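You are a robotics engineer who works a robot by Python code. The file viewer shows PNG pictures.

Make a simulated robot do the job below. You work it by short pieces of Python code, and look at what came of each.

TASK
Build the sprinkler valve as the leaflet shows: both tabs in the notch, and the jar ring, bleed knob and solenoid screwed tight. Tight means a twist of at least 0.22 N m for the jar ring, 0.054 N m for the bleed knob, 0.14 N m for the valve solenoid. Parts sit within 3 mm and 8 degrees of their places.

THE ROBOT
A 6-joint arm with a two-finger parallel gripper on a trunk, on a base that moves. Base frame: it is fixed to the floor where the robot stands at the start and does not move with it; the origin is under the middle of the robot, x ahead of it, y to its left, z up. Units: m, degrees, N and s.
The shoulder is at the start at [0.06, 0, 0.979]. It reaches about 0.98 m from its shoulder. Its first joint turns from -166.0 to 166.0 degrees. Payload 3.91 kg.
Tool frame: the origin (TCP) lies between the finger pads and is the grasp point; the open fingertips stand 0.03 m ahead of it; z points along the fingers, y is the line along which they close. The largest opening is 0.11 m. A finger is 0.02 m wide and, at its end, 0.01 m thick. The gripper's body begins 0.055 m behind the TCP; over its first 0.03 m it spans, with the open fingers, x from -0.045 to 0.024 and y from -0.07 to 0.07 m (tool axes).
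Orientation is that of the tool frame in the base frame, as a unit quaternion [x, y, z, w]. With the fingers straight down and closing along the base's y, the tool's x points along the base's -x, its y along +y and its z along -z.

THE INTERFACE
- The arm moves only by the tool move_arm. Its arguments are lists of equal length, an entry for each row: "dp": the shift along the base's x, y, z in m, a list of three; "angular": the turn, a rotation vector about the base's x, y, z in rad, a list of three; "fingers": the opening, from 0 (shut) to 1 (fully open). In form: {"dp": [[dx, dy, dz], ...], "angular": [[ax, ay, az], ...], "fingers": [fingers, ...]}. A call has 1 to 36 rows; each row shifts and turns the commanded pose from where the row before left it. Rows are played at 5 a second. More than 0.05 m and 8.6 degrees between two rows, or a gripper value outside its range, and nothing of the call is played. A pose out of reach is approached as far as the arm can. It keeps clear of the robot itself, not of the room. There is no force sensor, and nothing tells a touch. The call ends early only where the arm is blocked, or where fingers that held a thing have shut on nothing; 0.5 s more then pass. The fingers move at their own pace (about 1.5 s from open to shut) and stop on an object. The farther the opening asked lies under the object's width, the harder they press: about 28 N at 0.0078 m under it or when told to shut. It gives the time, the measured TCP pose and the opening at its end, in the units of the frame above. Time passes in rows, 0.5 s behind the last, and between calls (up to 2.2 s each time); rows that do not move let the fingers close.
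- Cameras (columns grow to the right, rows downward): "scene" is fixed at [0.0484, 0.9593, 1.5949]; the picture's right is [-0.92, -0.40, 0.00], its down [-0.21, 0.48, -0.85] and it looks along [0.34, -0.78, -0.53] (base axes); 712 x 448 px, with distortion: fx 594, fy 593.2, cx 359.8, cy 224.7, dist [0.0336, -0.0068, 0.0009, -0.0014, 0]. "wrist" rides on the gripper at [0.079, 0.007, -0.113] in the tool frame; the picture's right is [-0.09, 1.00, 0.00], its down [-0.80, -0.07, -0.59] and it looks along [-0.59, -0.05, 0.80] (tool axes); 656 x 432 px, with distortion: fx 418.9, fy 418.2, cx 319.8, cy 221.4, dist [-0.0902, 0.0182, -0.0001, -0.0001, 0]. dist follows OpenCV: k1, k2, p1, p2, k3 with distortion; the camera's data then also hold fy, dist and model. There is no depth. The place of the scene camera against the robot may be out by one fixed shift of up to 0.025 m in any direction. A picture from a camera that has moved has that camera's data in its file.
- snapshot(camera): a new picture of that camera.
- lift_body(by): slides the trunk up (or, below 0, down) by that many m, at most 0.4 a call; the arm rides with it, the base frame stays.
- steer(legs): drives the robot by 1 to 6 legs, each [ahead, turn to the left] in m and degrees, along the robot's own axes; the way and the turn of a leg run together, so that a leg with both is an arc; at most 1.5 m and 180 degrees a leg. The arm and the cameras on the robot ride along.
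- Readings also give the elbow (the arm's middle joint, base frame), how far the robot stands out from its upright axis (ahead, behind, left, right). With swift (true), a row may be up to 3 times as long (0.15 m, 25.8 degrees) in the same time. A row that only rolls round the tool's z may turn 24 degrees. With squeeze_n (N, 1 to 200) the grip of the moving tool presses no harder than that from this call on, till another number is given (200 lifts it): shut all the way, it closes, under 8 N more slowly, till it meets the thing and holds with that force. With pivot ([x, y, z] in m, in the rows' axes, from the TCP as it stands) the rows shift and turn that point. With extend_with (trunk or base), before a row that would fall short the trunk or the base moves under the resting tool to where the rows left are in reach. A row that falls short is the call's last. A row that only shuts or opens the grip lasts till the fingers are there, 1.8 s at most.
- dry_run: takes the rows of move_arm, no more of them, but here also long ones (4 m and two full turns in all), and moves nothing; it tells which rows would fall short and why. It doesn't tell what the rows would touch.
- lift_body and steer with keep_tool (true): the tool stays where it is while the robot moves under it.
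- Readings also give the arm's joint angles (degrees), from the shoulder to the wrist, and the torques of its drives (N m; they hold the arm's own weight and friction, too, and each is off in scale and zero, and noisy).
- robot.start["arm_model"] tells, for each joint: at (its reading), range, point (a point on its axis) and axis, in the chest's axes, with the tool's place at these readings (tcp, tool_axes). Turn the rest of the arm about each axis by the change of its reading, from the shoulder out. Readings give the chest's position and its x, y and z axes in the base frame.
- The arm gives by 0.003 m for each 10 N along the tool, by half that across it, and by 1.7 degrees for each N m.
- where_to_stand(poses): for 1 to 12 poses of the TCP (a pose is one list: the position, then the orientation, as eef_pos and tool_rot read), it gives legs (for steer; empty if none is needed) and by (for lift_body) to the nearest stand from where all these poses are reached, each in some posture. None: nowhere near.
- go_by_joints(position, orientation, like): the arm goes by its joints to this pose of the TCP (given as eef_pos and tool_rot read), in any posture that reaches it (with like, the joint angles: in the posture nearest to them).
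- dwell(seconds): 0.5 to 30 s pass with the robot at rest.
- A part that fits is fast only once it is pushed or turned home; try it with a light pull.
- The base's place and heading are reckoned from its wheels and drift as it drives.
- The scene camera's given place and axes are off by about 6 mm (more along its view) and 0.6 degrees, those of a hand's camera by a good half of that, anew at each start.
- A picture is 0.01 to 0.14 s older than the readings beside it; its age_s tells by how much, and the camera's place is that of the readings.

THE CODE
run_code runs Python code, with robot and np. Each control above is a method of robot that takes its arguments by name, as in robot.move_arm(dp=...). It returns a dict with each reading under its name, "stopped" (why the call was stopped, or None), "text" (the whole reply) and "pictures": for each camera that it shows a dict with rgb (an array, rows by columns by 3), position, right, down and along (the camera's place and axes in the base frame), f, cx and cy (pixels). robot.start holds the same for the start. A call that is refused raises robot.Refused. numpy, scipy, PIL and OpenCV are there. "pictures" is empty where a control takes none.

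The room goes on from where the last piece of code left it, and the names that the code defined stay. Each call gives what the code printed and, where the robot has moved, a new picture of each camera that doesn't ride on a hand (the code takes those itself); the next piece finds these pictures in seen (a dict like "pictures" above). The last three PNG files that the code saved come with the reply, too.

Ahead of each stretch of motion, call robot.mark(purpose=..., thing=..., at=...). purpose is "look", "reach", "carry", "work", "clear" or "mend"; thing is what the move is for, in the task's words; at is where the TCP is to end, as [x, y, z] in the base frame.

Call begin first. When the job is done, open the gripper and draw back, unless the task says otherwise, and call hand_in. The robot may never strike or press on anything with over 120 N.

Request:
begin()

```text
The code runs in /workdir/runs/start0.
clock: 0.0
eef_pos: [0.3536, 0.2446, 1.1782]
tool_rot: [0.0, 1.0, 0.0, -0.001]
width: 0.1099
joint angles: [-39.6, -4.0, 0.0, 99.6, 0.0, 84.4, 39.6]
joint torques: [0.38, -9.01, -0.9, -8.8, 0.11, 0.12, 0.14]
elbow: [0.0655, 0.0008, 1.3808]
trunk travel left (down, up): [-0.404, 0.206]
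robot x, y, heading: [0.0008, -0.0032, 0.0]
stands out: [0.409, 0.26, 0.313, 0.263]
chest position: [-0.0002, 0.001, 0.9793]
chest axes: [[1.0, 0.0, 0.0], [0.0, 1.0, 0.0], [0.0, 0.0, 1.0]]
at 0 s; pictures: scene
```

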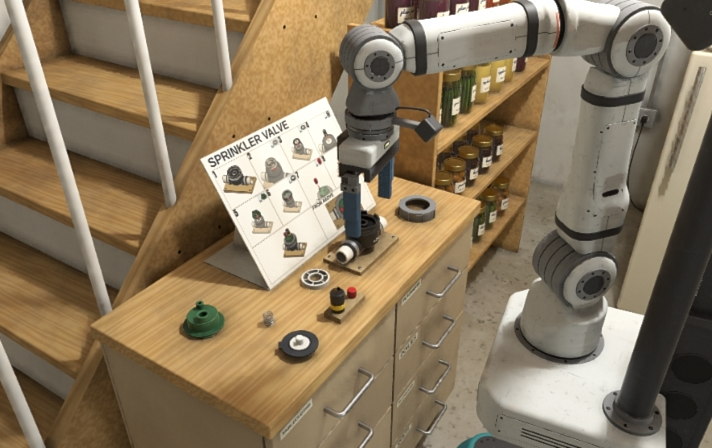

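```python
import cv2, numpy as np
from PIL import Image
print(robot.start.keys())
for k,v in robot.start.items():
    if k not in('pictures',): print(k, v)
s=robot.snapshot(camera='scene'); w=robot.snapshot(camera='wrist')
print({k:v for k,v in s['pictures']['scene'].items() if k!='rgb'})
print({k:v for k,v in w['pictures']['wrist'].items() if k!='rgb'})
S0=s['pictures']['scene'];W0=w['pictures']['wrist']
Image.fromarray(S0['rgb']).crop((160,80,480,380)).resize((1280,1200),Image.LANCZOS).save('s.png')
Image.fromarray(W0['rgb']).resize((1312,864),Image.LANCZOS).save('w.png')
```

```text
dict_keys(['stopped', 'text', 'clock', 'eef_pos', 'tool_rot', 'width', 'joint angles', 'joint torques', 'elbow', 'trunk travel left (down, up)', 'robot x, y, heading', 'stands out', 'chest position', 'chest axes', 'pictures', 'arm_model'])
stopped None
text clock: 0.0
eef_pos: [0.3536, 0.2446, 1.1782]
tool_rot: [0.0, 1.0, 0.0, -0.001]
width: 0.1099
joint angles: [-39.6, -4.0, 0.0, 99.6, 0.0, 84.4, 39.6]
joint torques: [0.38, -9.01, -0.9, -8.8, 0.11, 0.12, 0.14]
elbow: [0.0655, 0.0008, 1.3808]
trunk travel left (down, up): [-0.404, 0.206]
robot x, y, heading: [0.0008, -0.0032, 0.0]
stands out: [0.409, 0.26, 0.313, 0.263]
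chest position: [-0.0002, 0.001, 0.9793]
chest axes: [[1.0, 0.0, 0.0], [0.0, 1.0, 0.0], [0.0, 0.0, 1.0]]
clock 0.0
eef_pos [0.3536, 0.2446, 1.1782]
tool_rot [0.0, 1.0, 0.0, -0.001]
width 0.1099
joint angles [-39.6, -4.0, 0.0, 99.6, 0.0, 84.4, 39.6]
joint torques [0.38, -9.01, -0.9, -8.8, 0.11, 0.12, 0.14]
elbow [0.0655, 0.0008, 1.3808]
trunk travel left (down, up) [-0.404, 0.206]
robot x, y, heading [0.0008, -0.0032, 0.0]
stands out [0.409, 0.26, 0.313, 0.263]
chest position [-0.0002, 0.001, 0.9793]
chest axes [[1.0, 0.0, 0.0], [0.0, 1.0, 0.0], [0.0, 0.0, 1.0]]
arm_model {'at': [-39.62, -4.04, 0.0, 99.6, -0.01, 84.44, 39.62], 'range': [[-164.0, 164.0], [-84.0, 118.0], [0.0, 0.0], [2.0, 147.0], [-164.0, 164.0], [-115.0, 115.0], [-172.0, 172.0]], 'point': [[0.06, 0.0, -0.1598], [0.06, 0.0, 0.0002], [0.0535, -0.0054, 0.1199], [0.0673, 0.006, 0.4018], [0.1609, 0.0835, 0.428], [0.3538, 0.2432, 0.4036], [0.3538, 0.2432, 0.3336]], 'axis': [[0.0, 0.0, -1.0], [-0.6377, 0.7703, 0.0], [0.0, 0.0, 0.0], [-0.6377, 0.7703, 0.0], [0.7666, 0.6347, -0.0968], [-0.6377, 0.7703, -0.0001], [0.0002, 0.0, -1.0]], 'slides': [False, False, False, False, False, False, False], 'tcp': [0.3538, 0.2432, 0.1986], 'tool_axes': [[-1.0, 0.0, -0.0002], [0.0, 1.0, 0.0], [0.0002, 0.0, -1.0]]}
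{'position': array([0.0484, 0.9593, 1.5949]), 'right': array([-0.9166, -0.3999,  0.    ]), 'down': array([-0.2105,  0.4825, -0.8502]), 'along': array([ 0.34  , -0.7793, -0.5264]), 'f': 594.0, 'cx': 359.8, 'cy': 224.7, 'fy': 593.2, 'dist': array([ 0.0336, -0.0068,  0.0009, -0.0014,  0.    ]), 'model': 'radial', 'age_s': 0.041}
{'position': array([0.2751, 0.2492, 1.2903]), 'right': array([ 0.0878,  0.9961, -0.0014]), 'down': array([ 0.8016, -0.0698,  0.5938]), 'along': array([ 0.5915, -0.0532, -0.8046]), 'f': 418.9, 'cx': 319.8, 'cy': 221.4, 'fy': 418.2, 'dist': array([-0.0902,  0.0182, -0.0001, -0.0001,  0.    ]), 'model': 'radial', 'age_s': 0.042}
at 0 s; pictures: s.png, w.png
```

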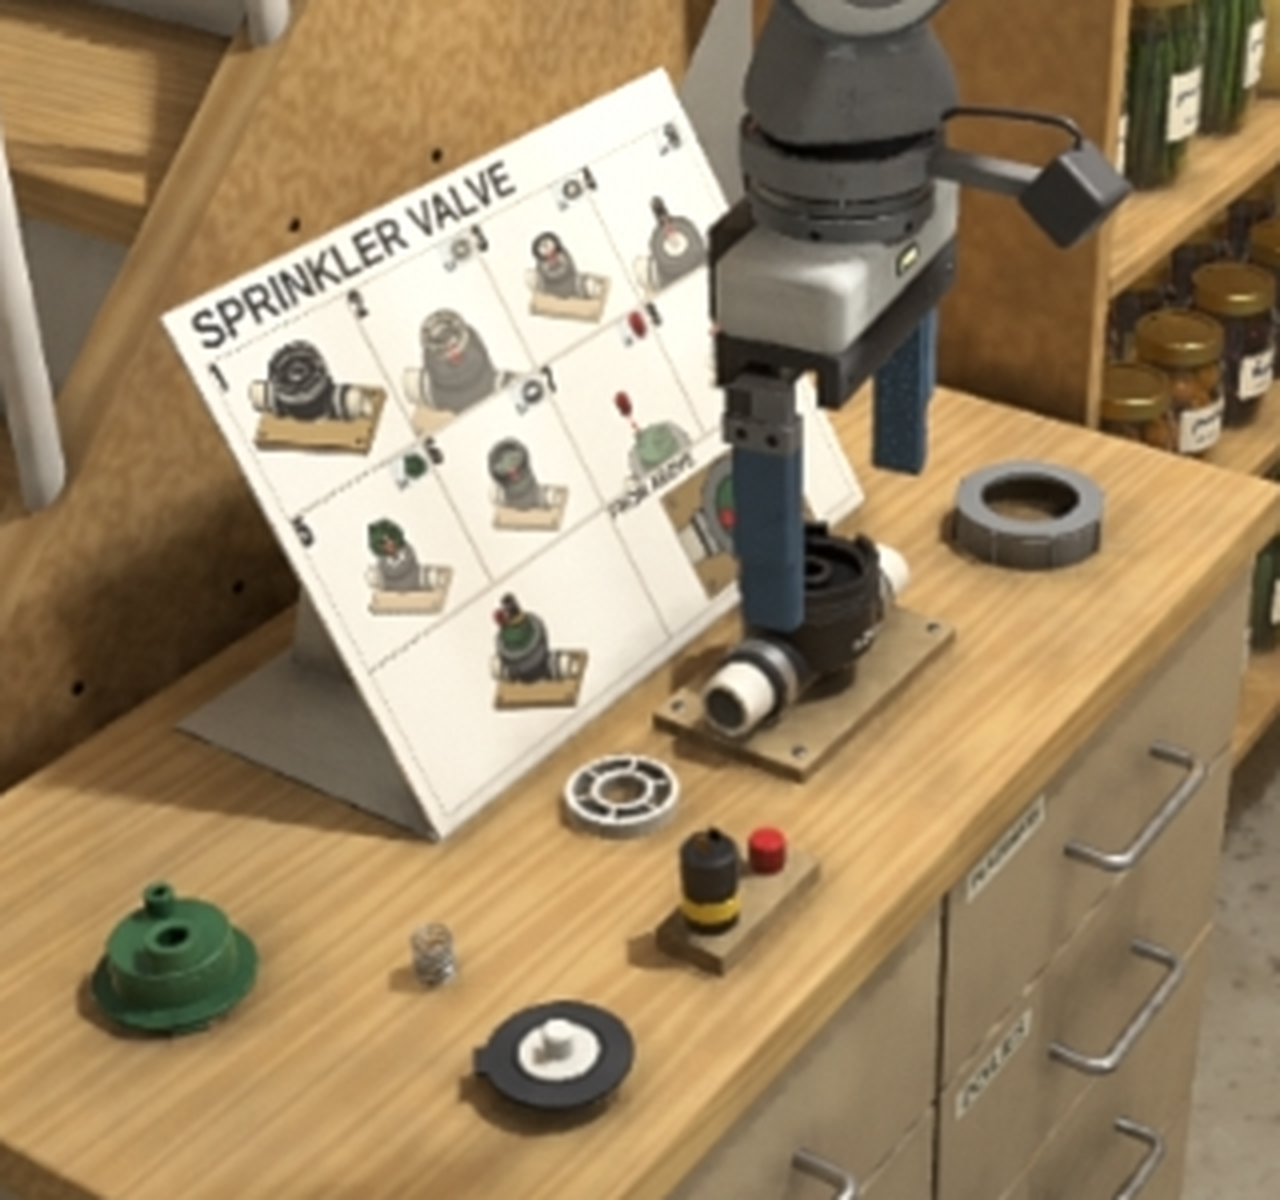

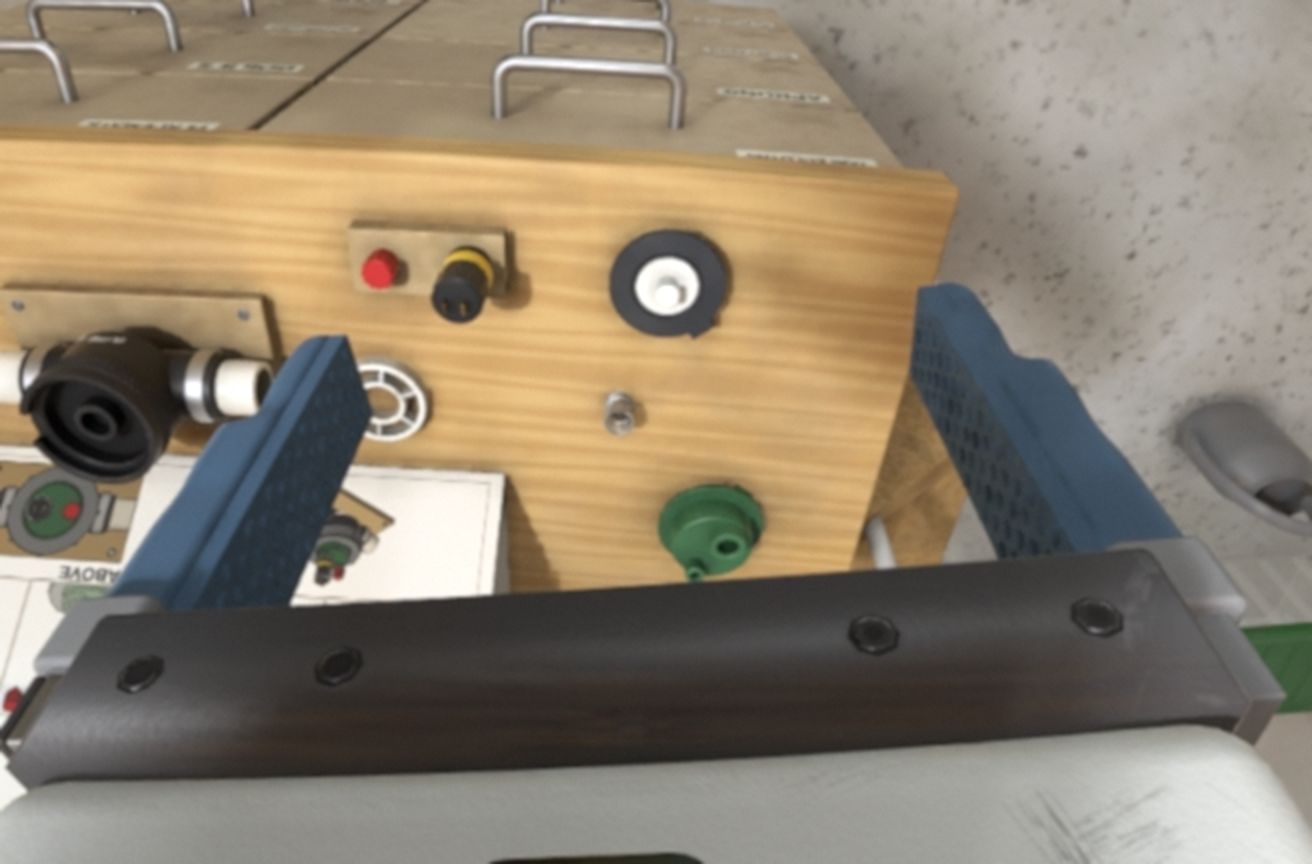

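```python
from scipy.spatial.transform import Rotation as Rot
def Kof(c): return np.array([[c['f'],0,c['cx']],[0,c['fy'],c['cy']],[0,0,1.]])
def Rof(c): 
    M=np.array([c['right'],c['down'],c['along']],float); u,_,vt=np.linalg.svd(M); return u@vt
def ray(c,uv):
    p=cv2.undistortPoints(np.array([[uv]],float),Kof(c),np.array(c['dist'],float))[0,0]
    d=Rof(c).T@np.array([p[0],p[1],1]); return np.array(c['position'],float),d/np.linalg.norm(d)
def proj(c,P):
    P=np.atleast_2d(np.array(P,float)); X=(P-c['position'])@Rof(c).T
    return cv2.projectPoints(X,np.zeros(3),np.zeros(3),Kof(c),np.array(c['dist'],float))[0][:,0,:]
def onz(c,uv,z):
    o,d=ray(c,uv); return o+d*(z-o[2])/d[2]
def tri(obs):
    A=np.zeros((3,3));b=np.zeros(3);rs=[ray(c,uv) for c,uv in obs]
    for o,d in rs:
        M=np.eye(3)-np.outer(d,d);A+=M;b+=M@o
    P=np.linalg.solve(A,b)
    return P,[np.linalg.norm(np.cross(P-o,d)) for o,d in rs]
def snap(cam,n=6):
    ps=[robot.snapshot(camera=cam)['pictures'][cam] for _ in range(n)]
    c=dict(ps[-1]); c['rgb']=np.clip(np.mean([p['rgb'].astype(float) for p in ps],0)+.5,0,255).astype(np.uint8); return c
def crop(c,box,scale,name,pts=None,gamma=1.0,grid=True):
    x0,y0,x1,y1=box
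    im=c['rgb'][y0:y1,x0:x1]
    if gamma!=1: im=(255*(im/255.)**gamma).astype(np.uint8)
    im=cv2.resize(im,None,fx=scale,fy=scale,interpolation=cv2.INTER_CUBIC).copy()
    if grid:
        st=10 if (x1-x0)<=200 else 20 if (x1-x0)<400 else 50
        for x in range((x0//st+1)*st,x1,st):
            X=int((x-x0+.5)*scale); cv2.line(im,(X,0),(X,8),(255,0,255),1); cv2.putText(im,str(x),(X-12,20),0,0.4,(255,0,255),1)
        for y in range((y0//st+1)*st,y1,st):
            Y=int((y-y0+.5)*scale); cv2.line(im,(0,Y),(8,Y),(255,0,255),1); cv2.putText(im,str(y),(10,Y+4),0,0.4,(255,0,255),1)
    if pts is not None:
        for p in pts:
            cv2.circle(im,(int((p[0]-x0+.5)*scale),int((p[1]-y0+.5)*scale)),1,(0,255,255),-1)
    Image.fromarray(im).save(name)
S0=snap('scene',10);W0=snap('wrist',10)
def sc(x,y): return (160+x/4-.5,80+y/4-.5)
def wr(x,y): return (x/2-.5,y/2-.5)
for n,a,b in [('knob top',(767,840),(380,272)),('diaph top',(557,1028),(667,294)),('spring top',(433,933),(620,421)),('bonnet hole',(172,935),(729,547)),('bonnet port',(160,889),(696,574)),('screw',(799,750),(244,315)),('screw2',(933,628),(17,305)),('sol top',(709,846),(458,300)),('body ctr',(818,570),(92,421)),('leaf corner',(440,840),(504,474))]:
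    print(n,tri([(S0,sc(*a)),(W0,wr(*b))]))
print(tri([(S0,(272,431)),(W0,wr(958,187))]))
crop(S0,(195,90,385,295),6,'s.png')
print(robot.snapshot(camera='scene')['text'])
```

```text
knob top (array([0.45959938, 0.07814051, 0.83987177]), [np.float64(0.0077112259609915116), np.float64(0.007711225960991521)])
diaph top (array([0.49028852, 0.24415323, 0.83946138]), [np.float64(0.00678744809263501), np.float64(0.006787448092634945)])
spring top (array([0.57793119, 0.20798582, 0.84021575]), [np.float64(0.006856515431966096), np.float64(0.006856515431966041)])
bonnet hole (array([0.67823232, 0.27517209, 0.85883006]), [np.float64(0.007102763596716627), np.float64(0.007102763596716655)])
bonnet port (array([0.70202712, 0.25098289, 0.8605365 ]), [np.float64(0.006413790458630916), np.float64(0.006413790458630898)])
screw (array([ 0.48645639, -0.0233378 ,  0.82244668]), [np.float64(0.008249243769482589), np.float64(0.008249243769482419)])
screw2 (array([ 0.46845127, -0.18453421,  0.81108026]), [np.float64(0.008289547442728053), np.float64(0.008289547442728128)])
sol top (array([0.46718785, 0.1292603 , 0.87085395]), [np.float64(0.007551999530358069), np.float64(0.00755199953035805)])
body ctr (array([ 0.50747327, -0.09642562,  0.89651423]), [np.float64(0.010158014619057052), np.float64(0.010158014619056927)])
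leaf corner (array([0.62962002, 0.11939035, 0.81937504]), [np.float64(0.00797220212075611), np.float64(0.00797220212075616)])
(array([0.44871551, 0.42164526, 0.80089229]), [np.float64(0.010351260157000431), np.float64(0.010351260157000441)])
taken
at 0 s; pictures: s.png
```

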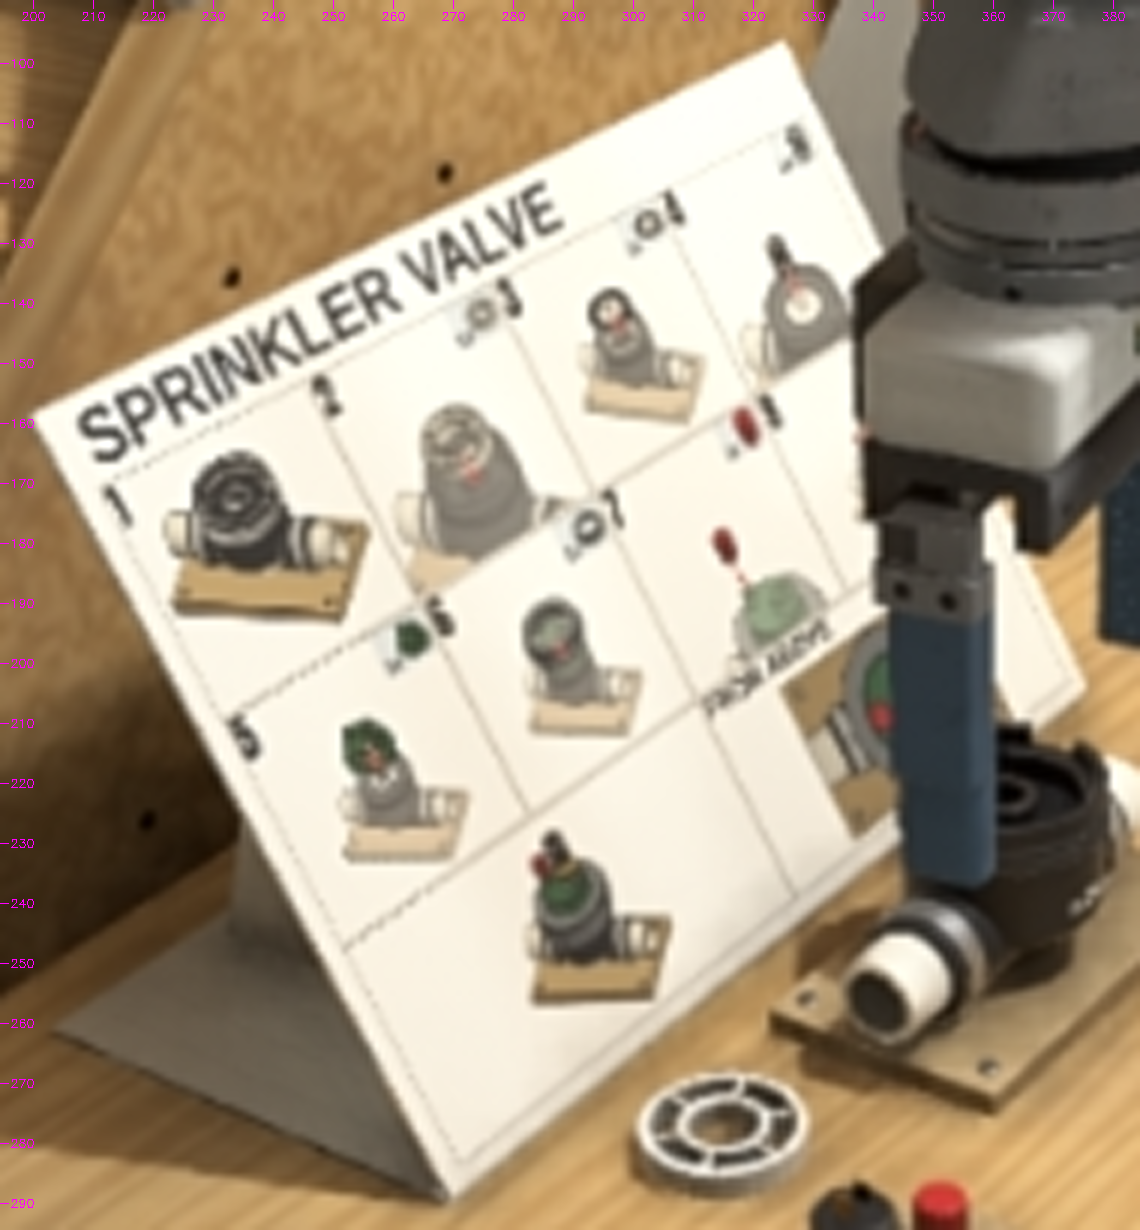

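```python
from scipy.optimize import least_squares
zt=0.805
BL=onz(S0,(269.5,289.5),zt);BR=onz(S0,(375,204),zt);print(BL,BR,np.linalg.norm(BL-BR))
u=(BR-BL)/np.linalg.norm(BR-BL)
for uv,B in (((200,158),BL),((325,96),BR)):
    o,d=ray(S0,uv); t=((B-o)@u)/(d@u); T=o+t*d; print(T,np.linalg.norm(T-B))
for n,uv,z in [('jar',(417,204),zt+.025),('sup',(315,277),zt+.01),('c1',(272,431),zt),('c2',(481,201),zt),('c3',(92,325),zt)]: print(n,onz(S0,uv,z))
crop(W0,(0,90,280,310),5,'w.png',gamma=0.7)
crop(W0,(280,100,420,310),6,'w2.png',gamma=0.7)
```

```text
[0.63031998 0.10952233 0.805     ] [ 0.56342571 -0.32294777  0.805     ] 0.4376131053736419
[0.78083458 0.08624081 1.07667663] 0.31145604275233724
[ 0.71477255 -0.34635802  1.07569037] 0.31100993485252554
jar [ 0.44732484 -0.32592137  0.83      ]
sup [0.55489412 0.04274692 0.815     ]
c1 [0.435257   0.42605339 0.805     ]
c2 [ 0.3074269 -0.4524618  0.805    ]
c3 [0.89184579 0.3451551  0.805     ]
at 0 s; pictures: w.png, w2.png
```

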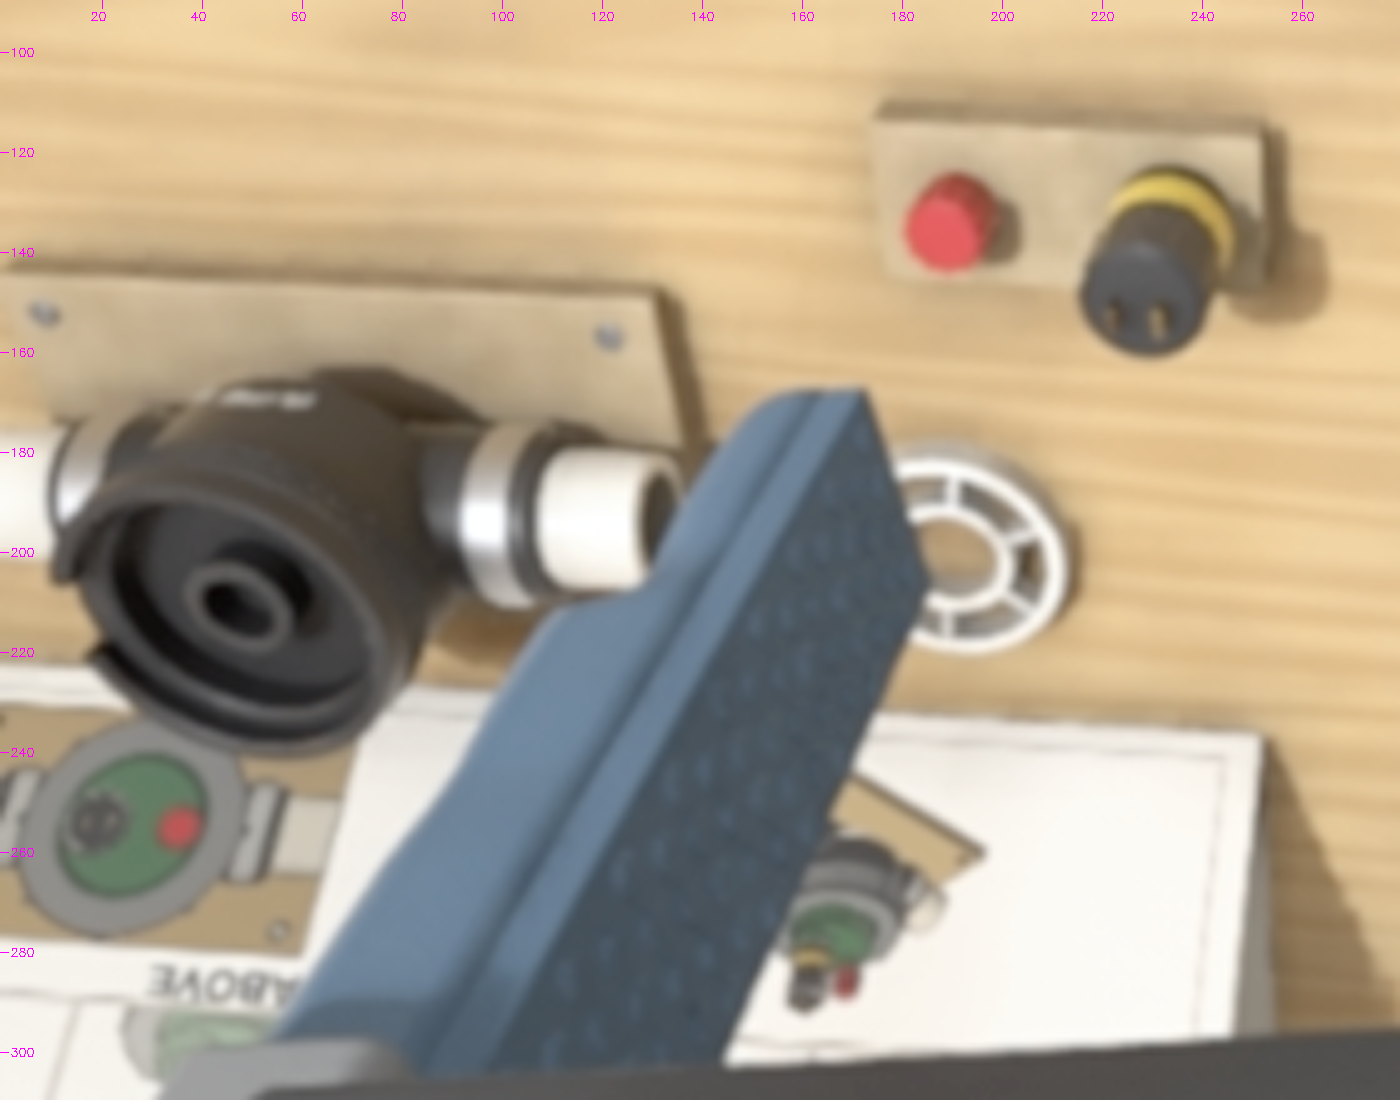

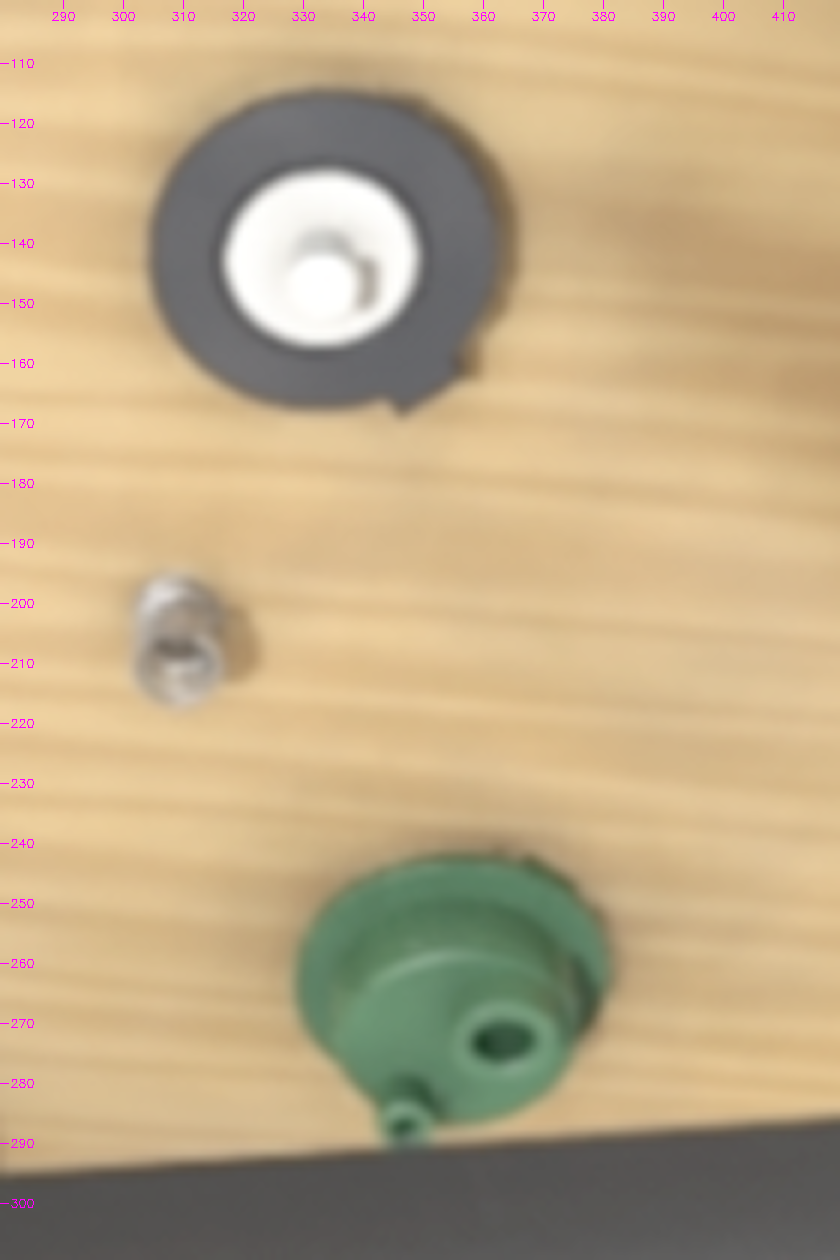

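```python
R0=Rot.from_quat([0,1,0,0])
def ori(yaw=0,pitch=0):
    return Rot.from_euler('z',yaw,degrees=True)*Rot.from_euler('y',-pitch,degrees=True)*R0
cmd={'p':np.array(robot.start['eef_pos'],float),'R':Rot.from_quat(robot.start['tool_rot']),'f':1.0}
last={'r':robot.start}
LOG=[]
def yawof(R):
    y=R.apply([0,1,0]); return np.degrees(np.arctan2(-y[0],y[1]))
def report(r):
    R=Rot.from_quat(r['tool_rot'])
    print('t',r['clock'],'pos',r['eef_pos'],'err mm',np.round((np.array(r['eef_pos'])-cmd['p'])*1e3,1),'yaw %.2f'%yawof(R),'rerr',np.round(np.degrees((R*cmd['R'].inv()).as_rotvec()),2),'w',r['width'],'stop',r['stopped'])
    print('   q',r['joint angles'],'tau',r['joint torques'])
def play(P,Rs,F,quiet=False,**kw):
    dp=[];an=[];p=cmd['p'];R=cmd['R']
    for a,b in zip(P,Rs):
        dp.append([float(x) for x in np.array(a)-p]);an.append([float(x) for x in (b*R.inv()).as_rotvec()]);p=np.array(a,float);R=b
    r=robot.move_arm(dp=dp,angular=an,fingers=[float(np.clip(f,0,1)) for f in F],**kw)
    cmd.update(p=p,R=R,f=F[-1]);last['r']=r;LOG.append((dict(cmd),{k:v for k,v in r.items() if k!='pictures'}))
    if not quiet or r['stopped']: report(r)
    return r
def plan(p,R=None,f=None,via=(),v=0.035,w=7.0,nmin=2):
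    p=np.array(p,float);R=cmd['R'] if R is None else R;f=cmd['f'] if f is None else f
    C=[cmd['p']]+[np.array(x,float) for x in via]+[p]
    pts=np.array(C)
    for _ in range(4 if len(via) else 0):   # round the corners
        q=[pts[0]]
        for a,b in zip(pts[:-1],pts[1:]): q+= [.75*a+.25*b,.25*a+.75*b]
        pts=np.array(q+[pts[-1]])
    s=np.r_[0,np.cumsum(np.linalg.norm(np.diff(pts,axis=0),axis=1))];L=s[-1]
    rv=(R*cmd['R'].inv()).as_rotvec();A=np.degrees(np.linalg.norm(rv))
    n=int(max(nmin,np.ceil(1.35*L/v),np.ceil(1.35*A/w)))
    t=np.arange(1,n+1)/n; u=t-0.35*np.sin(2*np.pi*t)/(2*np.pi)
    P=[np.array([np.interp(x*L,s,pts[:,k]) for k in range(3)]) if L>1e-9 else p for x in u]
    Rs=[Rot.from_rotvec(rv*x)*cmd['R'] for x in u]
    return P,Rs,[f]*n
def go(p,R=None,f=None,via=(),v=0.035,w=7.0,nmin=2,**kw):
    return play(*plan(p,R,f,via,v,w,nmin),**kw)
V={}
def look(name,n=6):
    c=snap('wrist',n); r=last['r']; c['tp']=np.array(r['eef_pos']);c['tR']=Rot.from_quat(r['tool_rot']);c['w']=r['width'];c['cmd']=dict(cmd);c['q']=r['joint angles'];c['chest']=r['chest position'];V[name]=c;return c
W0.update(tp=np.array(robot.start['eef_pos']),tR=Rot.from_quat(robot.start['tool_rot']),w=0.1099,cmd=dict(cmd),q=robot.start['joint angles'],chest=robot.start['chest position']);V['w0']=W0
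tgt=[0.44,-0.10,1.14]
robot.mark(purpose='look',thing='leaflet',at=tgt)
r=go(tgt,ori(-4,33))
print(r['text'],r['pictures'].keys())
c=look('leaf')
Image.fromarray(c['rgb'][::-1,::-1]).resize((1640,1080),Image.LANCZOS).save('w.png')
```

```text
t 3.3 pos [0.4397, -0.0998, 1.1409] err mm [-0.3  0.2  0.9] yaw -3.95 rerr [-0.03 -0.02  0.05] w 0.1099 stop None
   q [19.1, -17.2, 0.0, 122.4, 12.0, 43.4, -21.7] tau [0.02, -4.66, -0.92, -9.07, 0.2, -0.56, 0.14]
clock: 3.3
eef_pos: [0.4397, -0.0998, 1.1409]
tool_rot: [0.033, 0.958, -0.01, 0.284]
width: 0.1099
joint angles: [19.1, -17.2, 0.0, 122.4, 12.0, 43.4, -21.7]
joint torques: [0.02, -4.66, -0.92, -9.07, 0.2, -0.56, 0.14]
elbow: [-0.018, 0.0276, 1.374]
joints allow a turn about the tool's z of: [190.0, -150.0]
trunk travel left (down, up): [-0.404, 0.206]
robot x, y, heading: [0.0008, -0.0032, 0.0]
stands out: [0.469, 0.26, 0.263, 0.263]
chest position: [-0.0003, 0.001, 0.9793]
chest axes: [[1.0, 0.0, 0.0002], [0.0, 1.0, -0.0001], [-0.0002, 0.0001, 1.0]] dict_keys([])
at 3 s; pictures: scene, w.png
```

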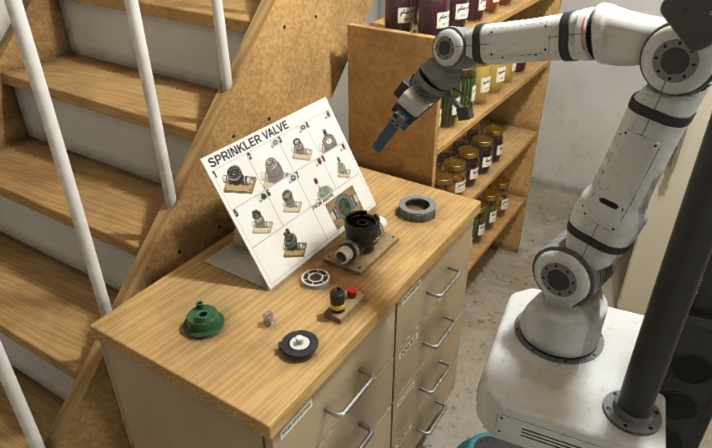

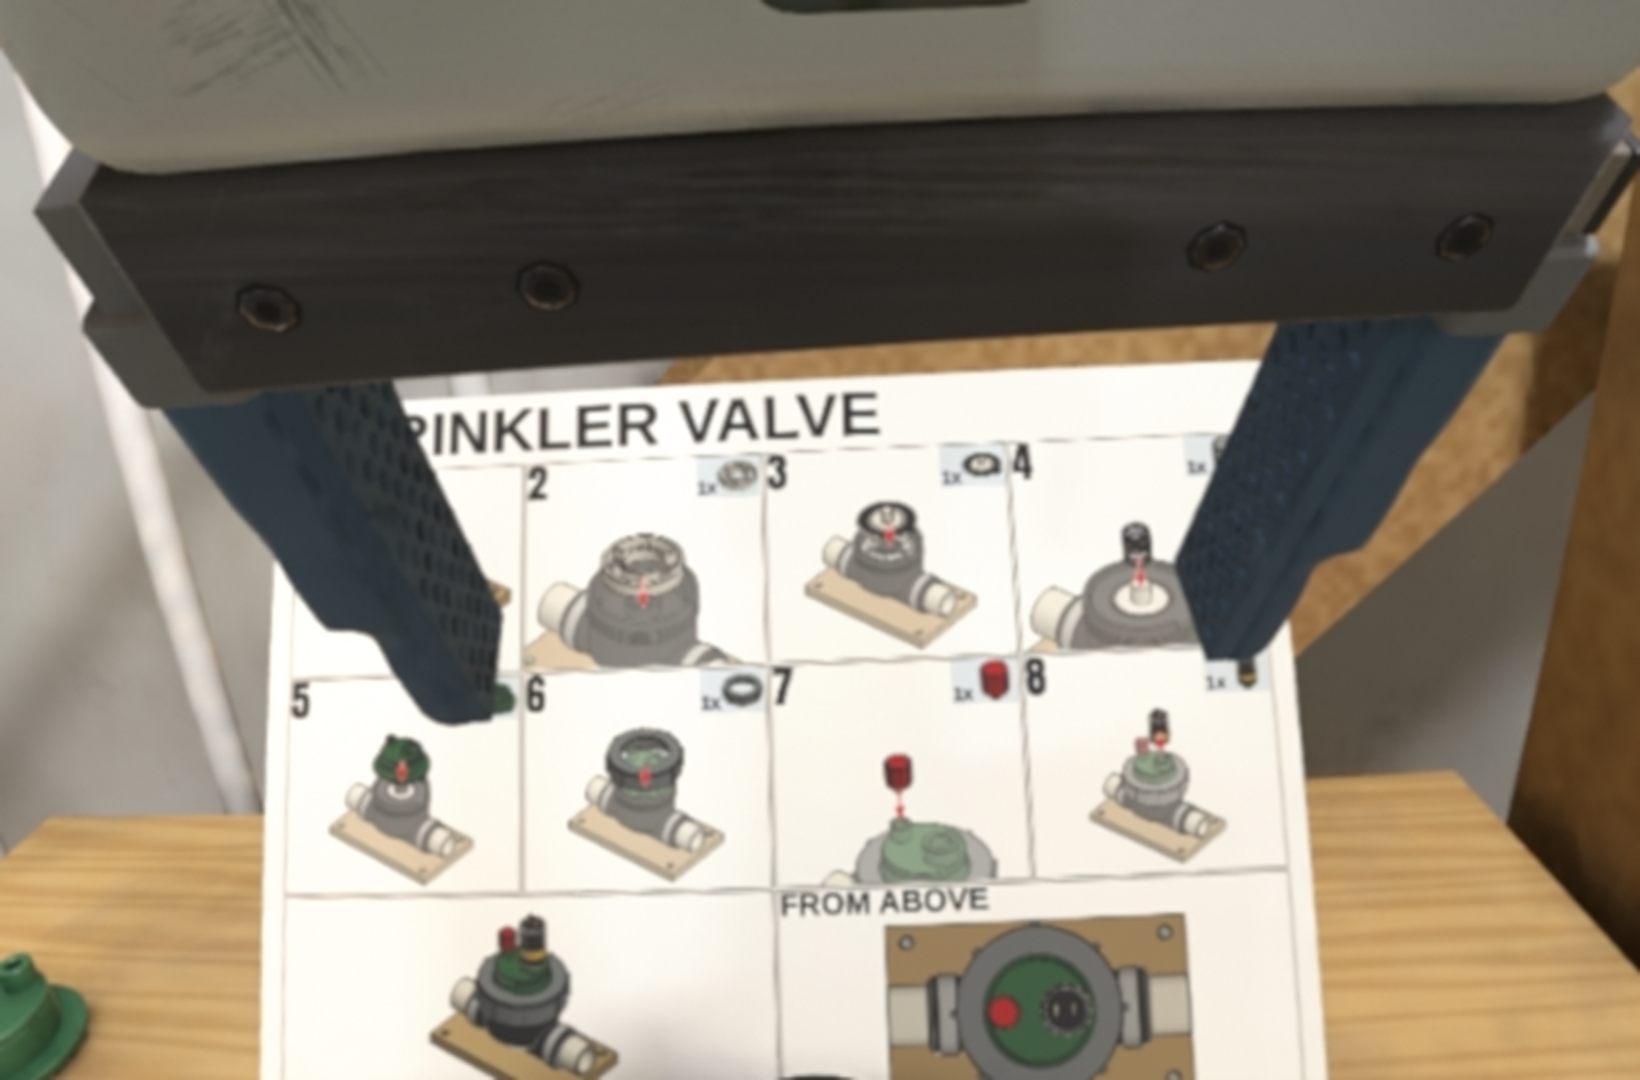

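```python
c=look('leaf',16)
def sharp(im,s=1.3,a=1.2):
    f=im.astype(np.float32);return np.clip(f+a*(f-cv2.GaussianBlur(f,(0,0),s)),0,255).astype(np.uint8)
d=dict(c);d['rgb']=sharp(c['rgb'])[::-1,::-1]
crop(d,(195,170,510,360),5,'w.png',grid=False)
S1=snap('scene',16)
crop(S1,(295,190,445,330),8,'s.png',gamma=0.6)
crop(S1,(175,290,330,370),8,'s2.png',gamma=0.7)
```

```text
at 3 s; pictures: w.png, s.png, s2.png
```

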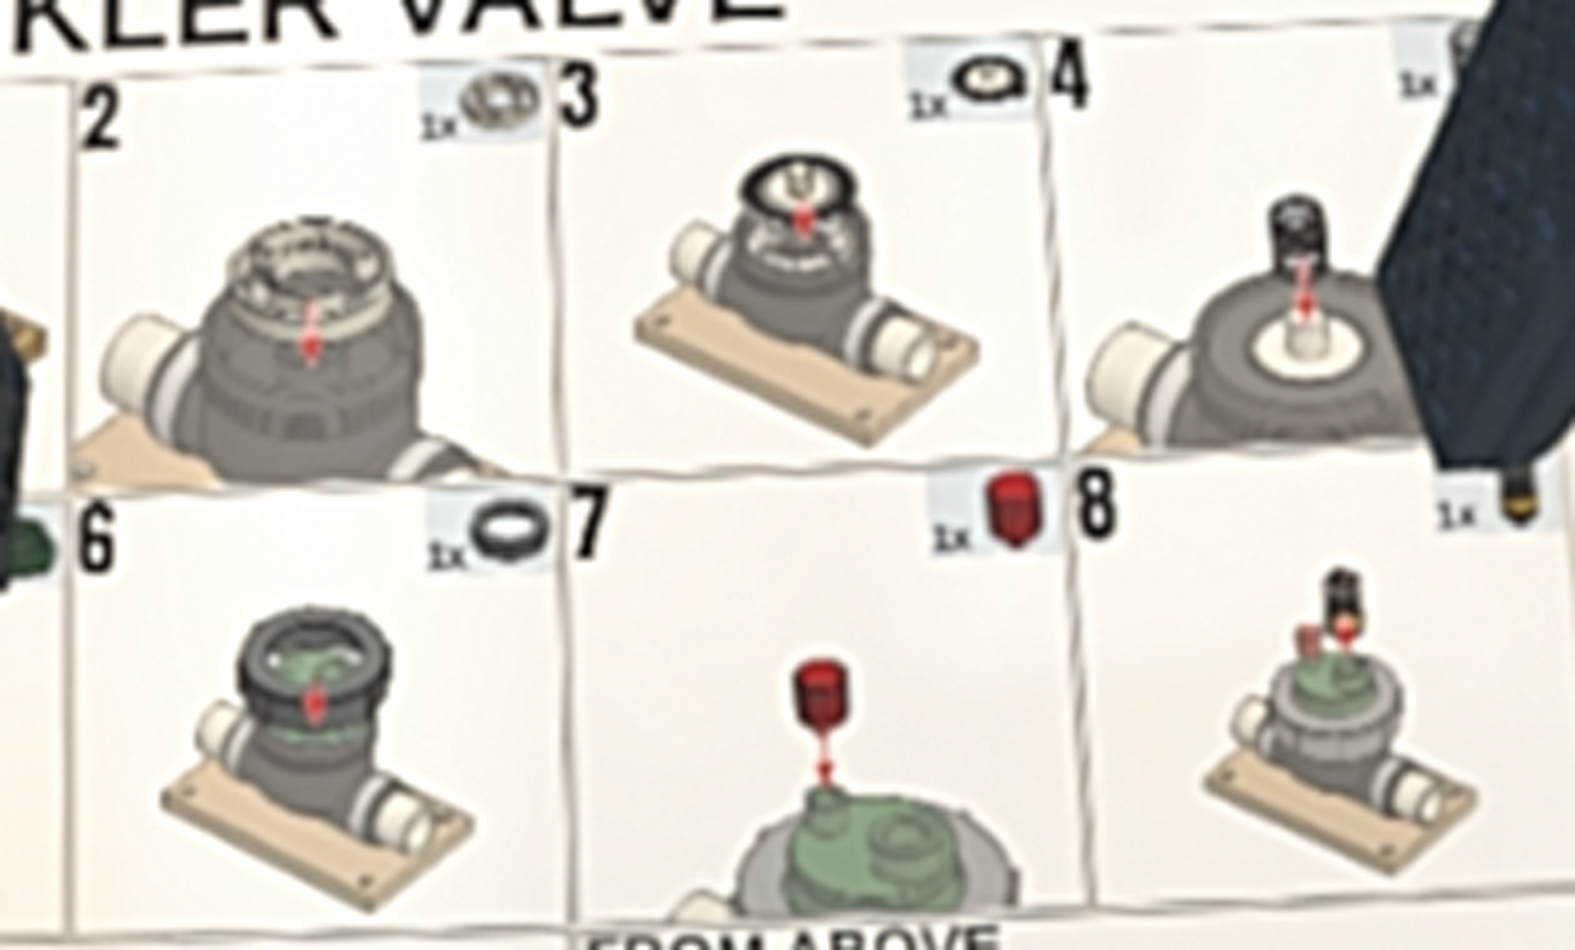

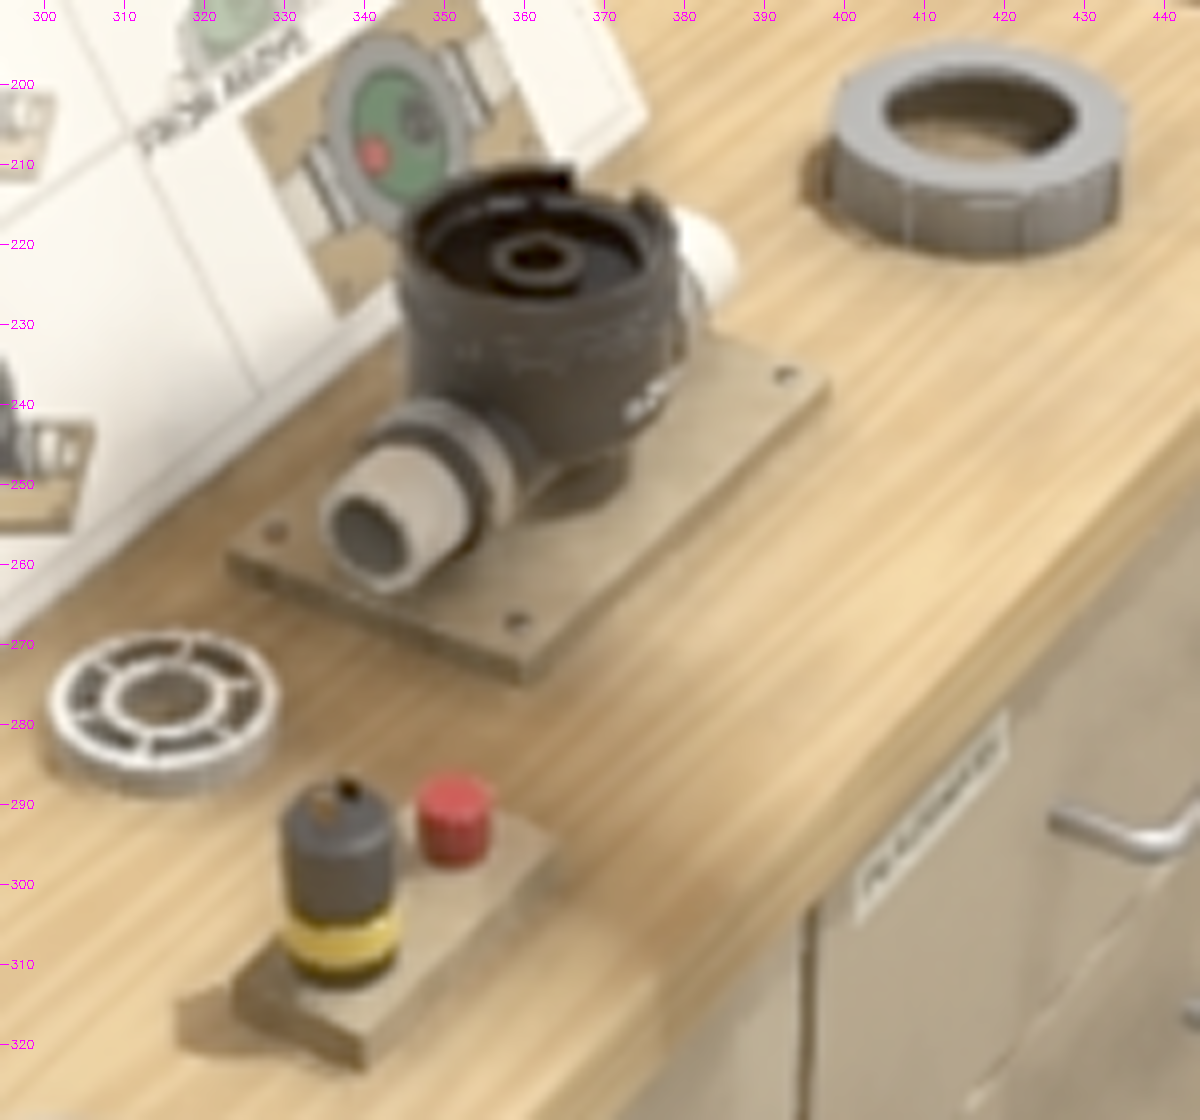

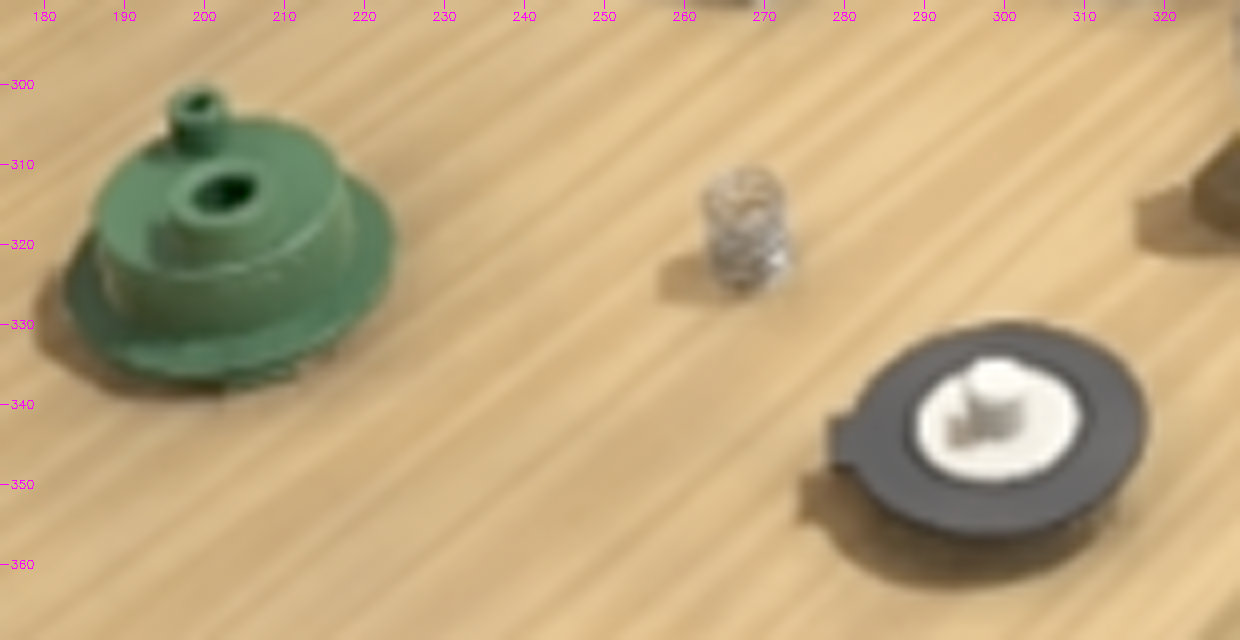

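```python
robot.mark(purpose='reach',thing='support ring',at=[0.555,0.045,0.84])
r=go([0.505,-0.075,0.985],ori(-9,0))
c=look('body1',10)
crop(c,(0,0,656,300),2,'w.png',gamma=0.7)
crop(c,(170,40,400,240),6,'w2.png',gamma=0.5)
```

```text
t 5.3 pos [0.5064, -0.076, 0.9849] err mm [ 1.4 -1.  -0.1] yaw -9.06 rerr [-0.23  0.02 -0.06] w 0.1099 stop None
   q [9.5, 12.4, 0.0, 111.1, -0.3, 56.6, -0.3] tau [0.63, -14.59, -0.83, -7.59, 0.19, 0.02, 0.09]
at 5 s; pictures: scene, w.png, w2.png
```

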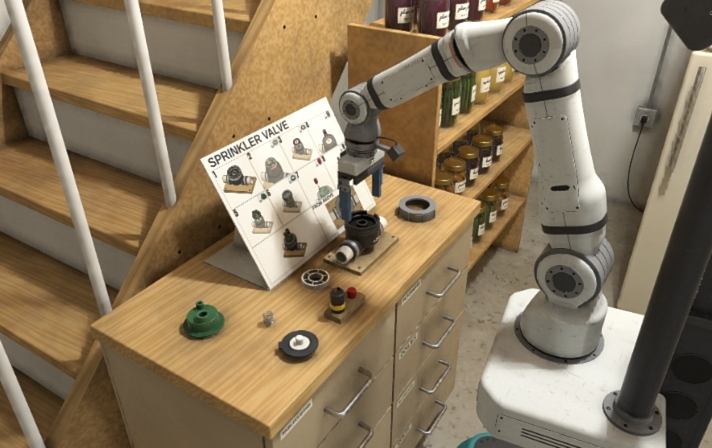

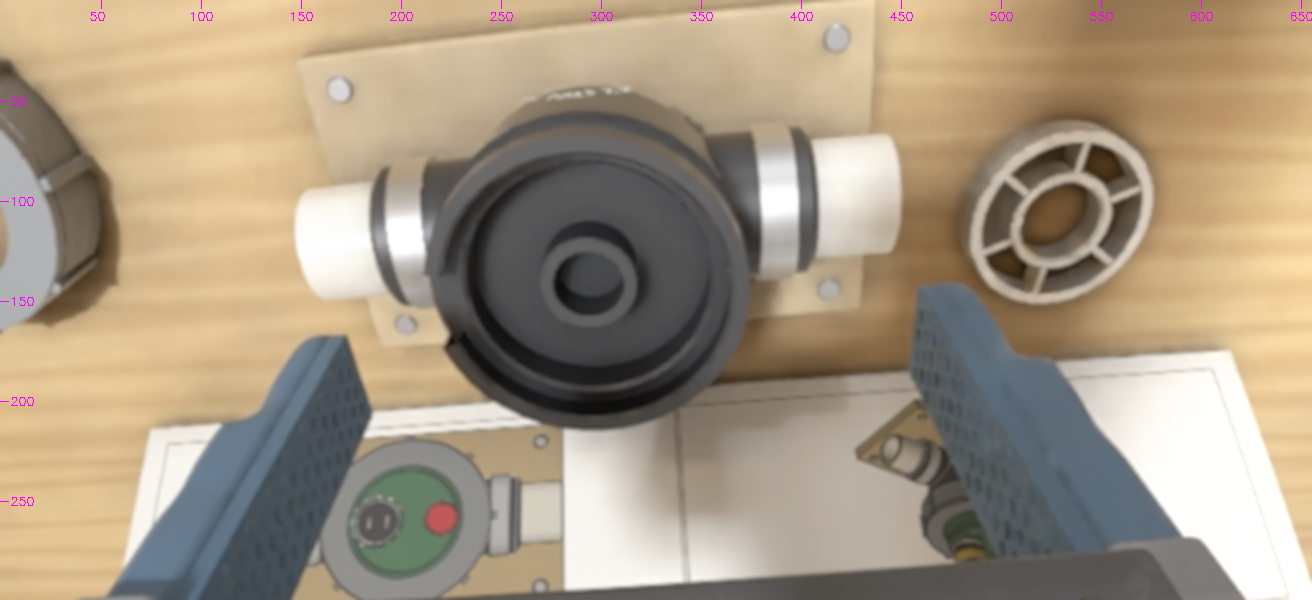

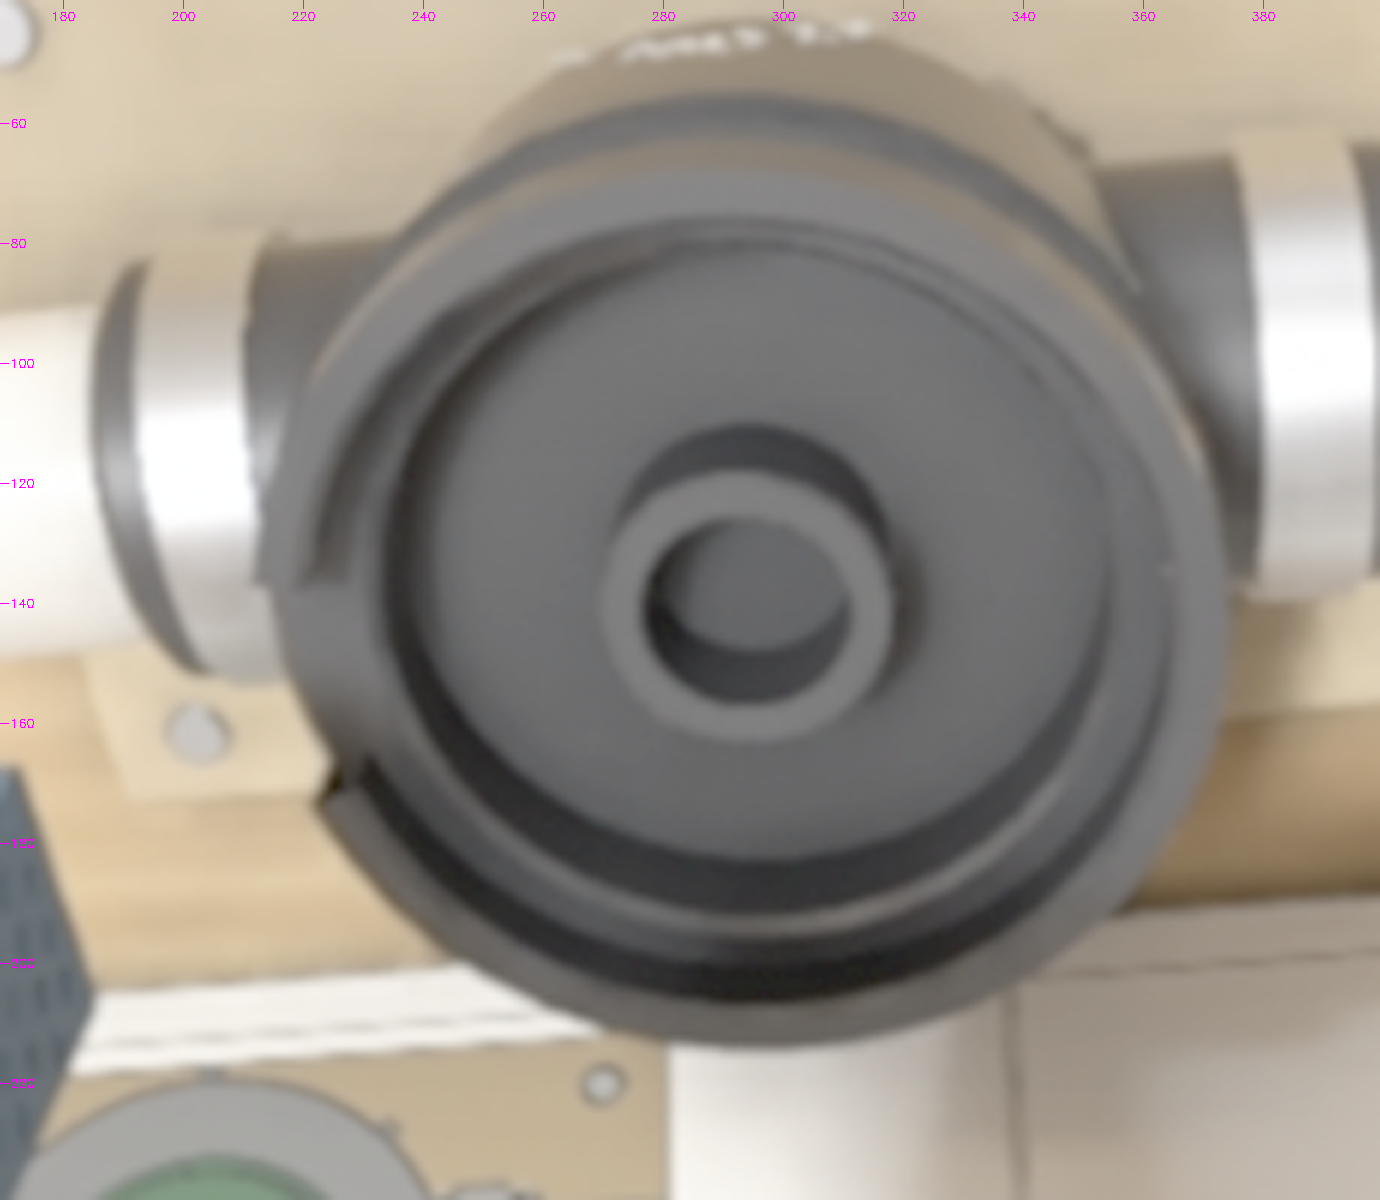

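```python
np.set_printoptions(precision=4,suppress=True,linewidth=150)
for n,c in V.items():
    print(n,c['tR'].inv().apply(c['position']-c['tp']),(Rof(c)@c['tR'].as_matrix()).ravel())
c=V['body1']
tp=[[sx*0.01,sy*0.055,z] for sy in(-1,1) for sx in (1,-1) for z in (0.03,0.02,0.01,0,-.01,-.02)]
uv=proj(c,c['tp']+c['tR'].apply(tp));print(uv[::6])
crop(c,(100,150,220,310),6,'a.png',uv,gamma=.7)
crop(c,(430,130,550,290),6,'b.png',uv,gamma=.7)
print(robot.snapshot(camera='wrist').keys())
AM=robot.start['arm_model']
def fk(q,chest):
    p=np.array(AM['tcp']);M=Rot.from_matrix(np.array(AM['tool_axes']).T)
    for i in range(6,-1,-1):
        ax=np.array(AM['axis'][i])
        if np.linalg.norm(ax)<.5: continue
        T=Rot.from_rotvec(ax/np.linalg.norm(ax)*np.radians(q[i]-AM['at'][i]));o=np.array(AM['point'][i]);p=o+T.apply(p-o);M=T*M
    return p+np.array(chest),M
for n,c in V.items():
    p,M=fk(c['q'],c['chest']);print(n,p,c['tp'],c['cmd']['p'],np.degrees((M*c['tR'].inv()).as_rotvec()))
```

```text
w0 [ 0.0787  0.0046 -0.1119] [-0.0878  0.9961  0.0012 -0.8004 -0.0698 -0.5954 -0.593  -0.0532  0.8034]
leaf [ 0.0777  0.0053 -0.1137] [-0.088   0.9961  0.0001 -0.8017 -0.0708 -0.5935 -0.5912 -0.0524  0.8048]
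body1 [ 0.08    0.0064 -0.1132] [-0.0873  0.9962  0.0017 -0.8014 -0.0692 -0.5941 -0.5917 -0.0532  0.8044]
[[177.8892 157.686 ]
 [191.4016 200.5601]
 [466.4955 135.0625]
 [460.9121 180.8868]]
dict_keys(['stopped', 'text', 'taken', 'pictures'])
w0 [0.3539 0.2443 1.1776] [0.3536 0.2446 1.1782] [0.3536 0.2446 1.1782] [ 0.0077 -0.1197 -0.001 ]
leaf [ 0.4401 -0.0997  1.1402] [ 0.4397 -0.0998  1.1409] [ 0.44 -0.1   1.14] [-0.0038  0.0592  0.122 ]
body1 [ 0.5053 -0.0746  0.9843] [ 0.5064 -0.076   0.9849] [ 0.505 -0.075  0.985] [-0.0019  0.1126  0.0233]
at 5 s; pictures: a.png, b.png
```

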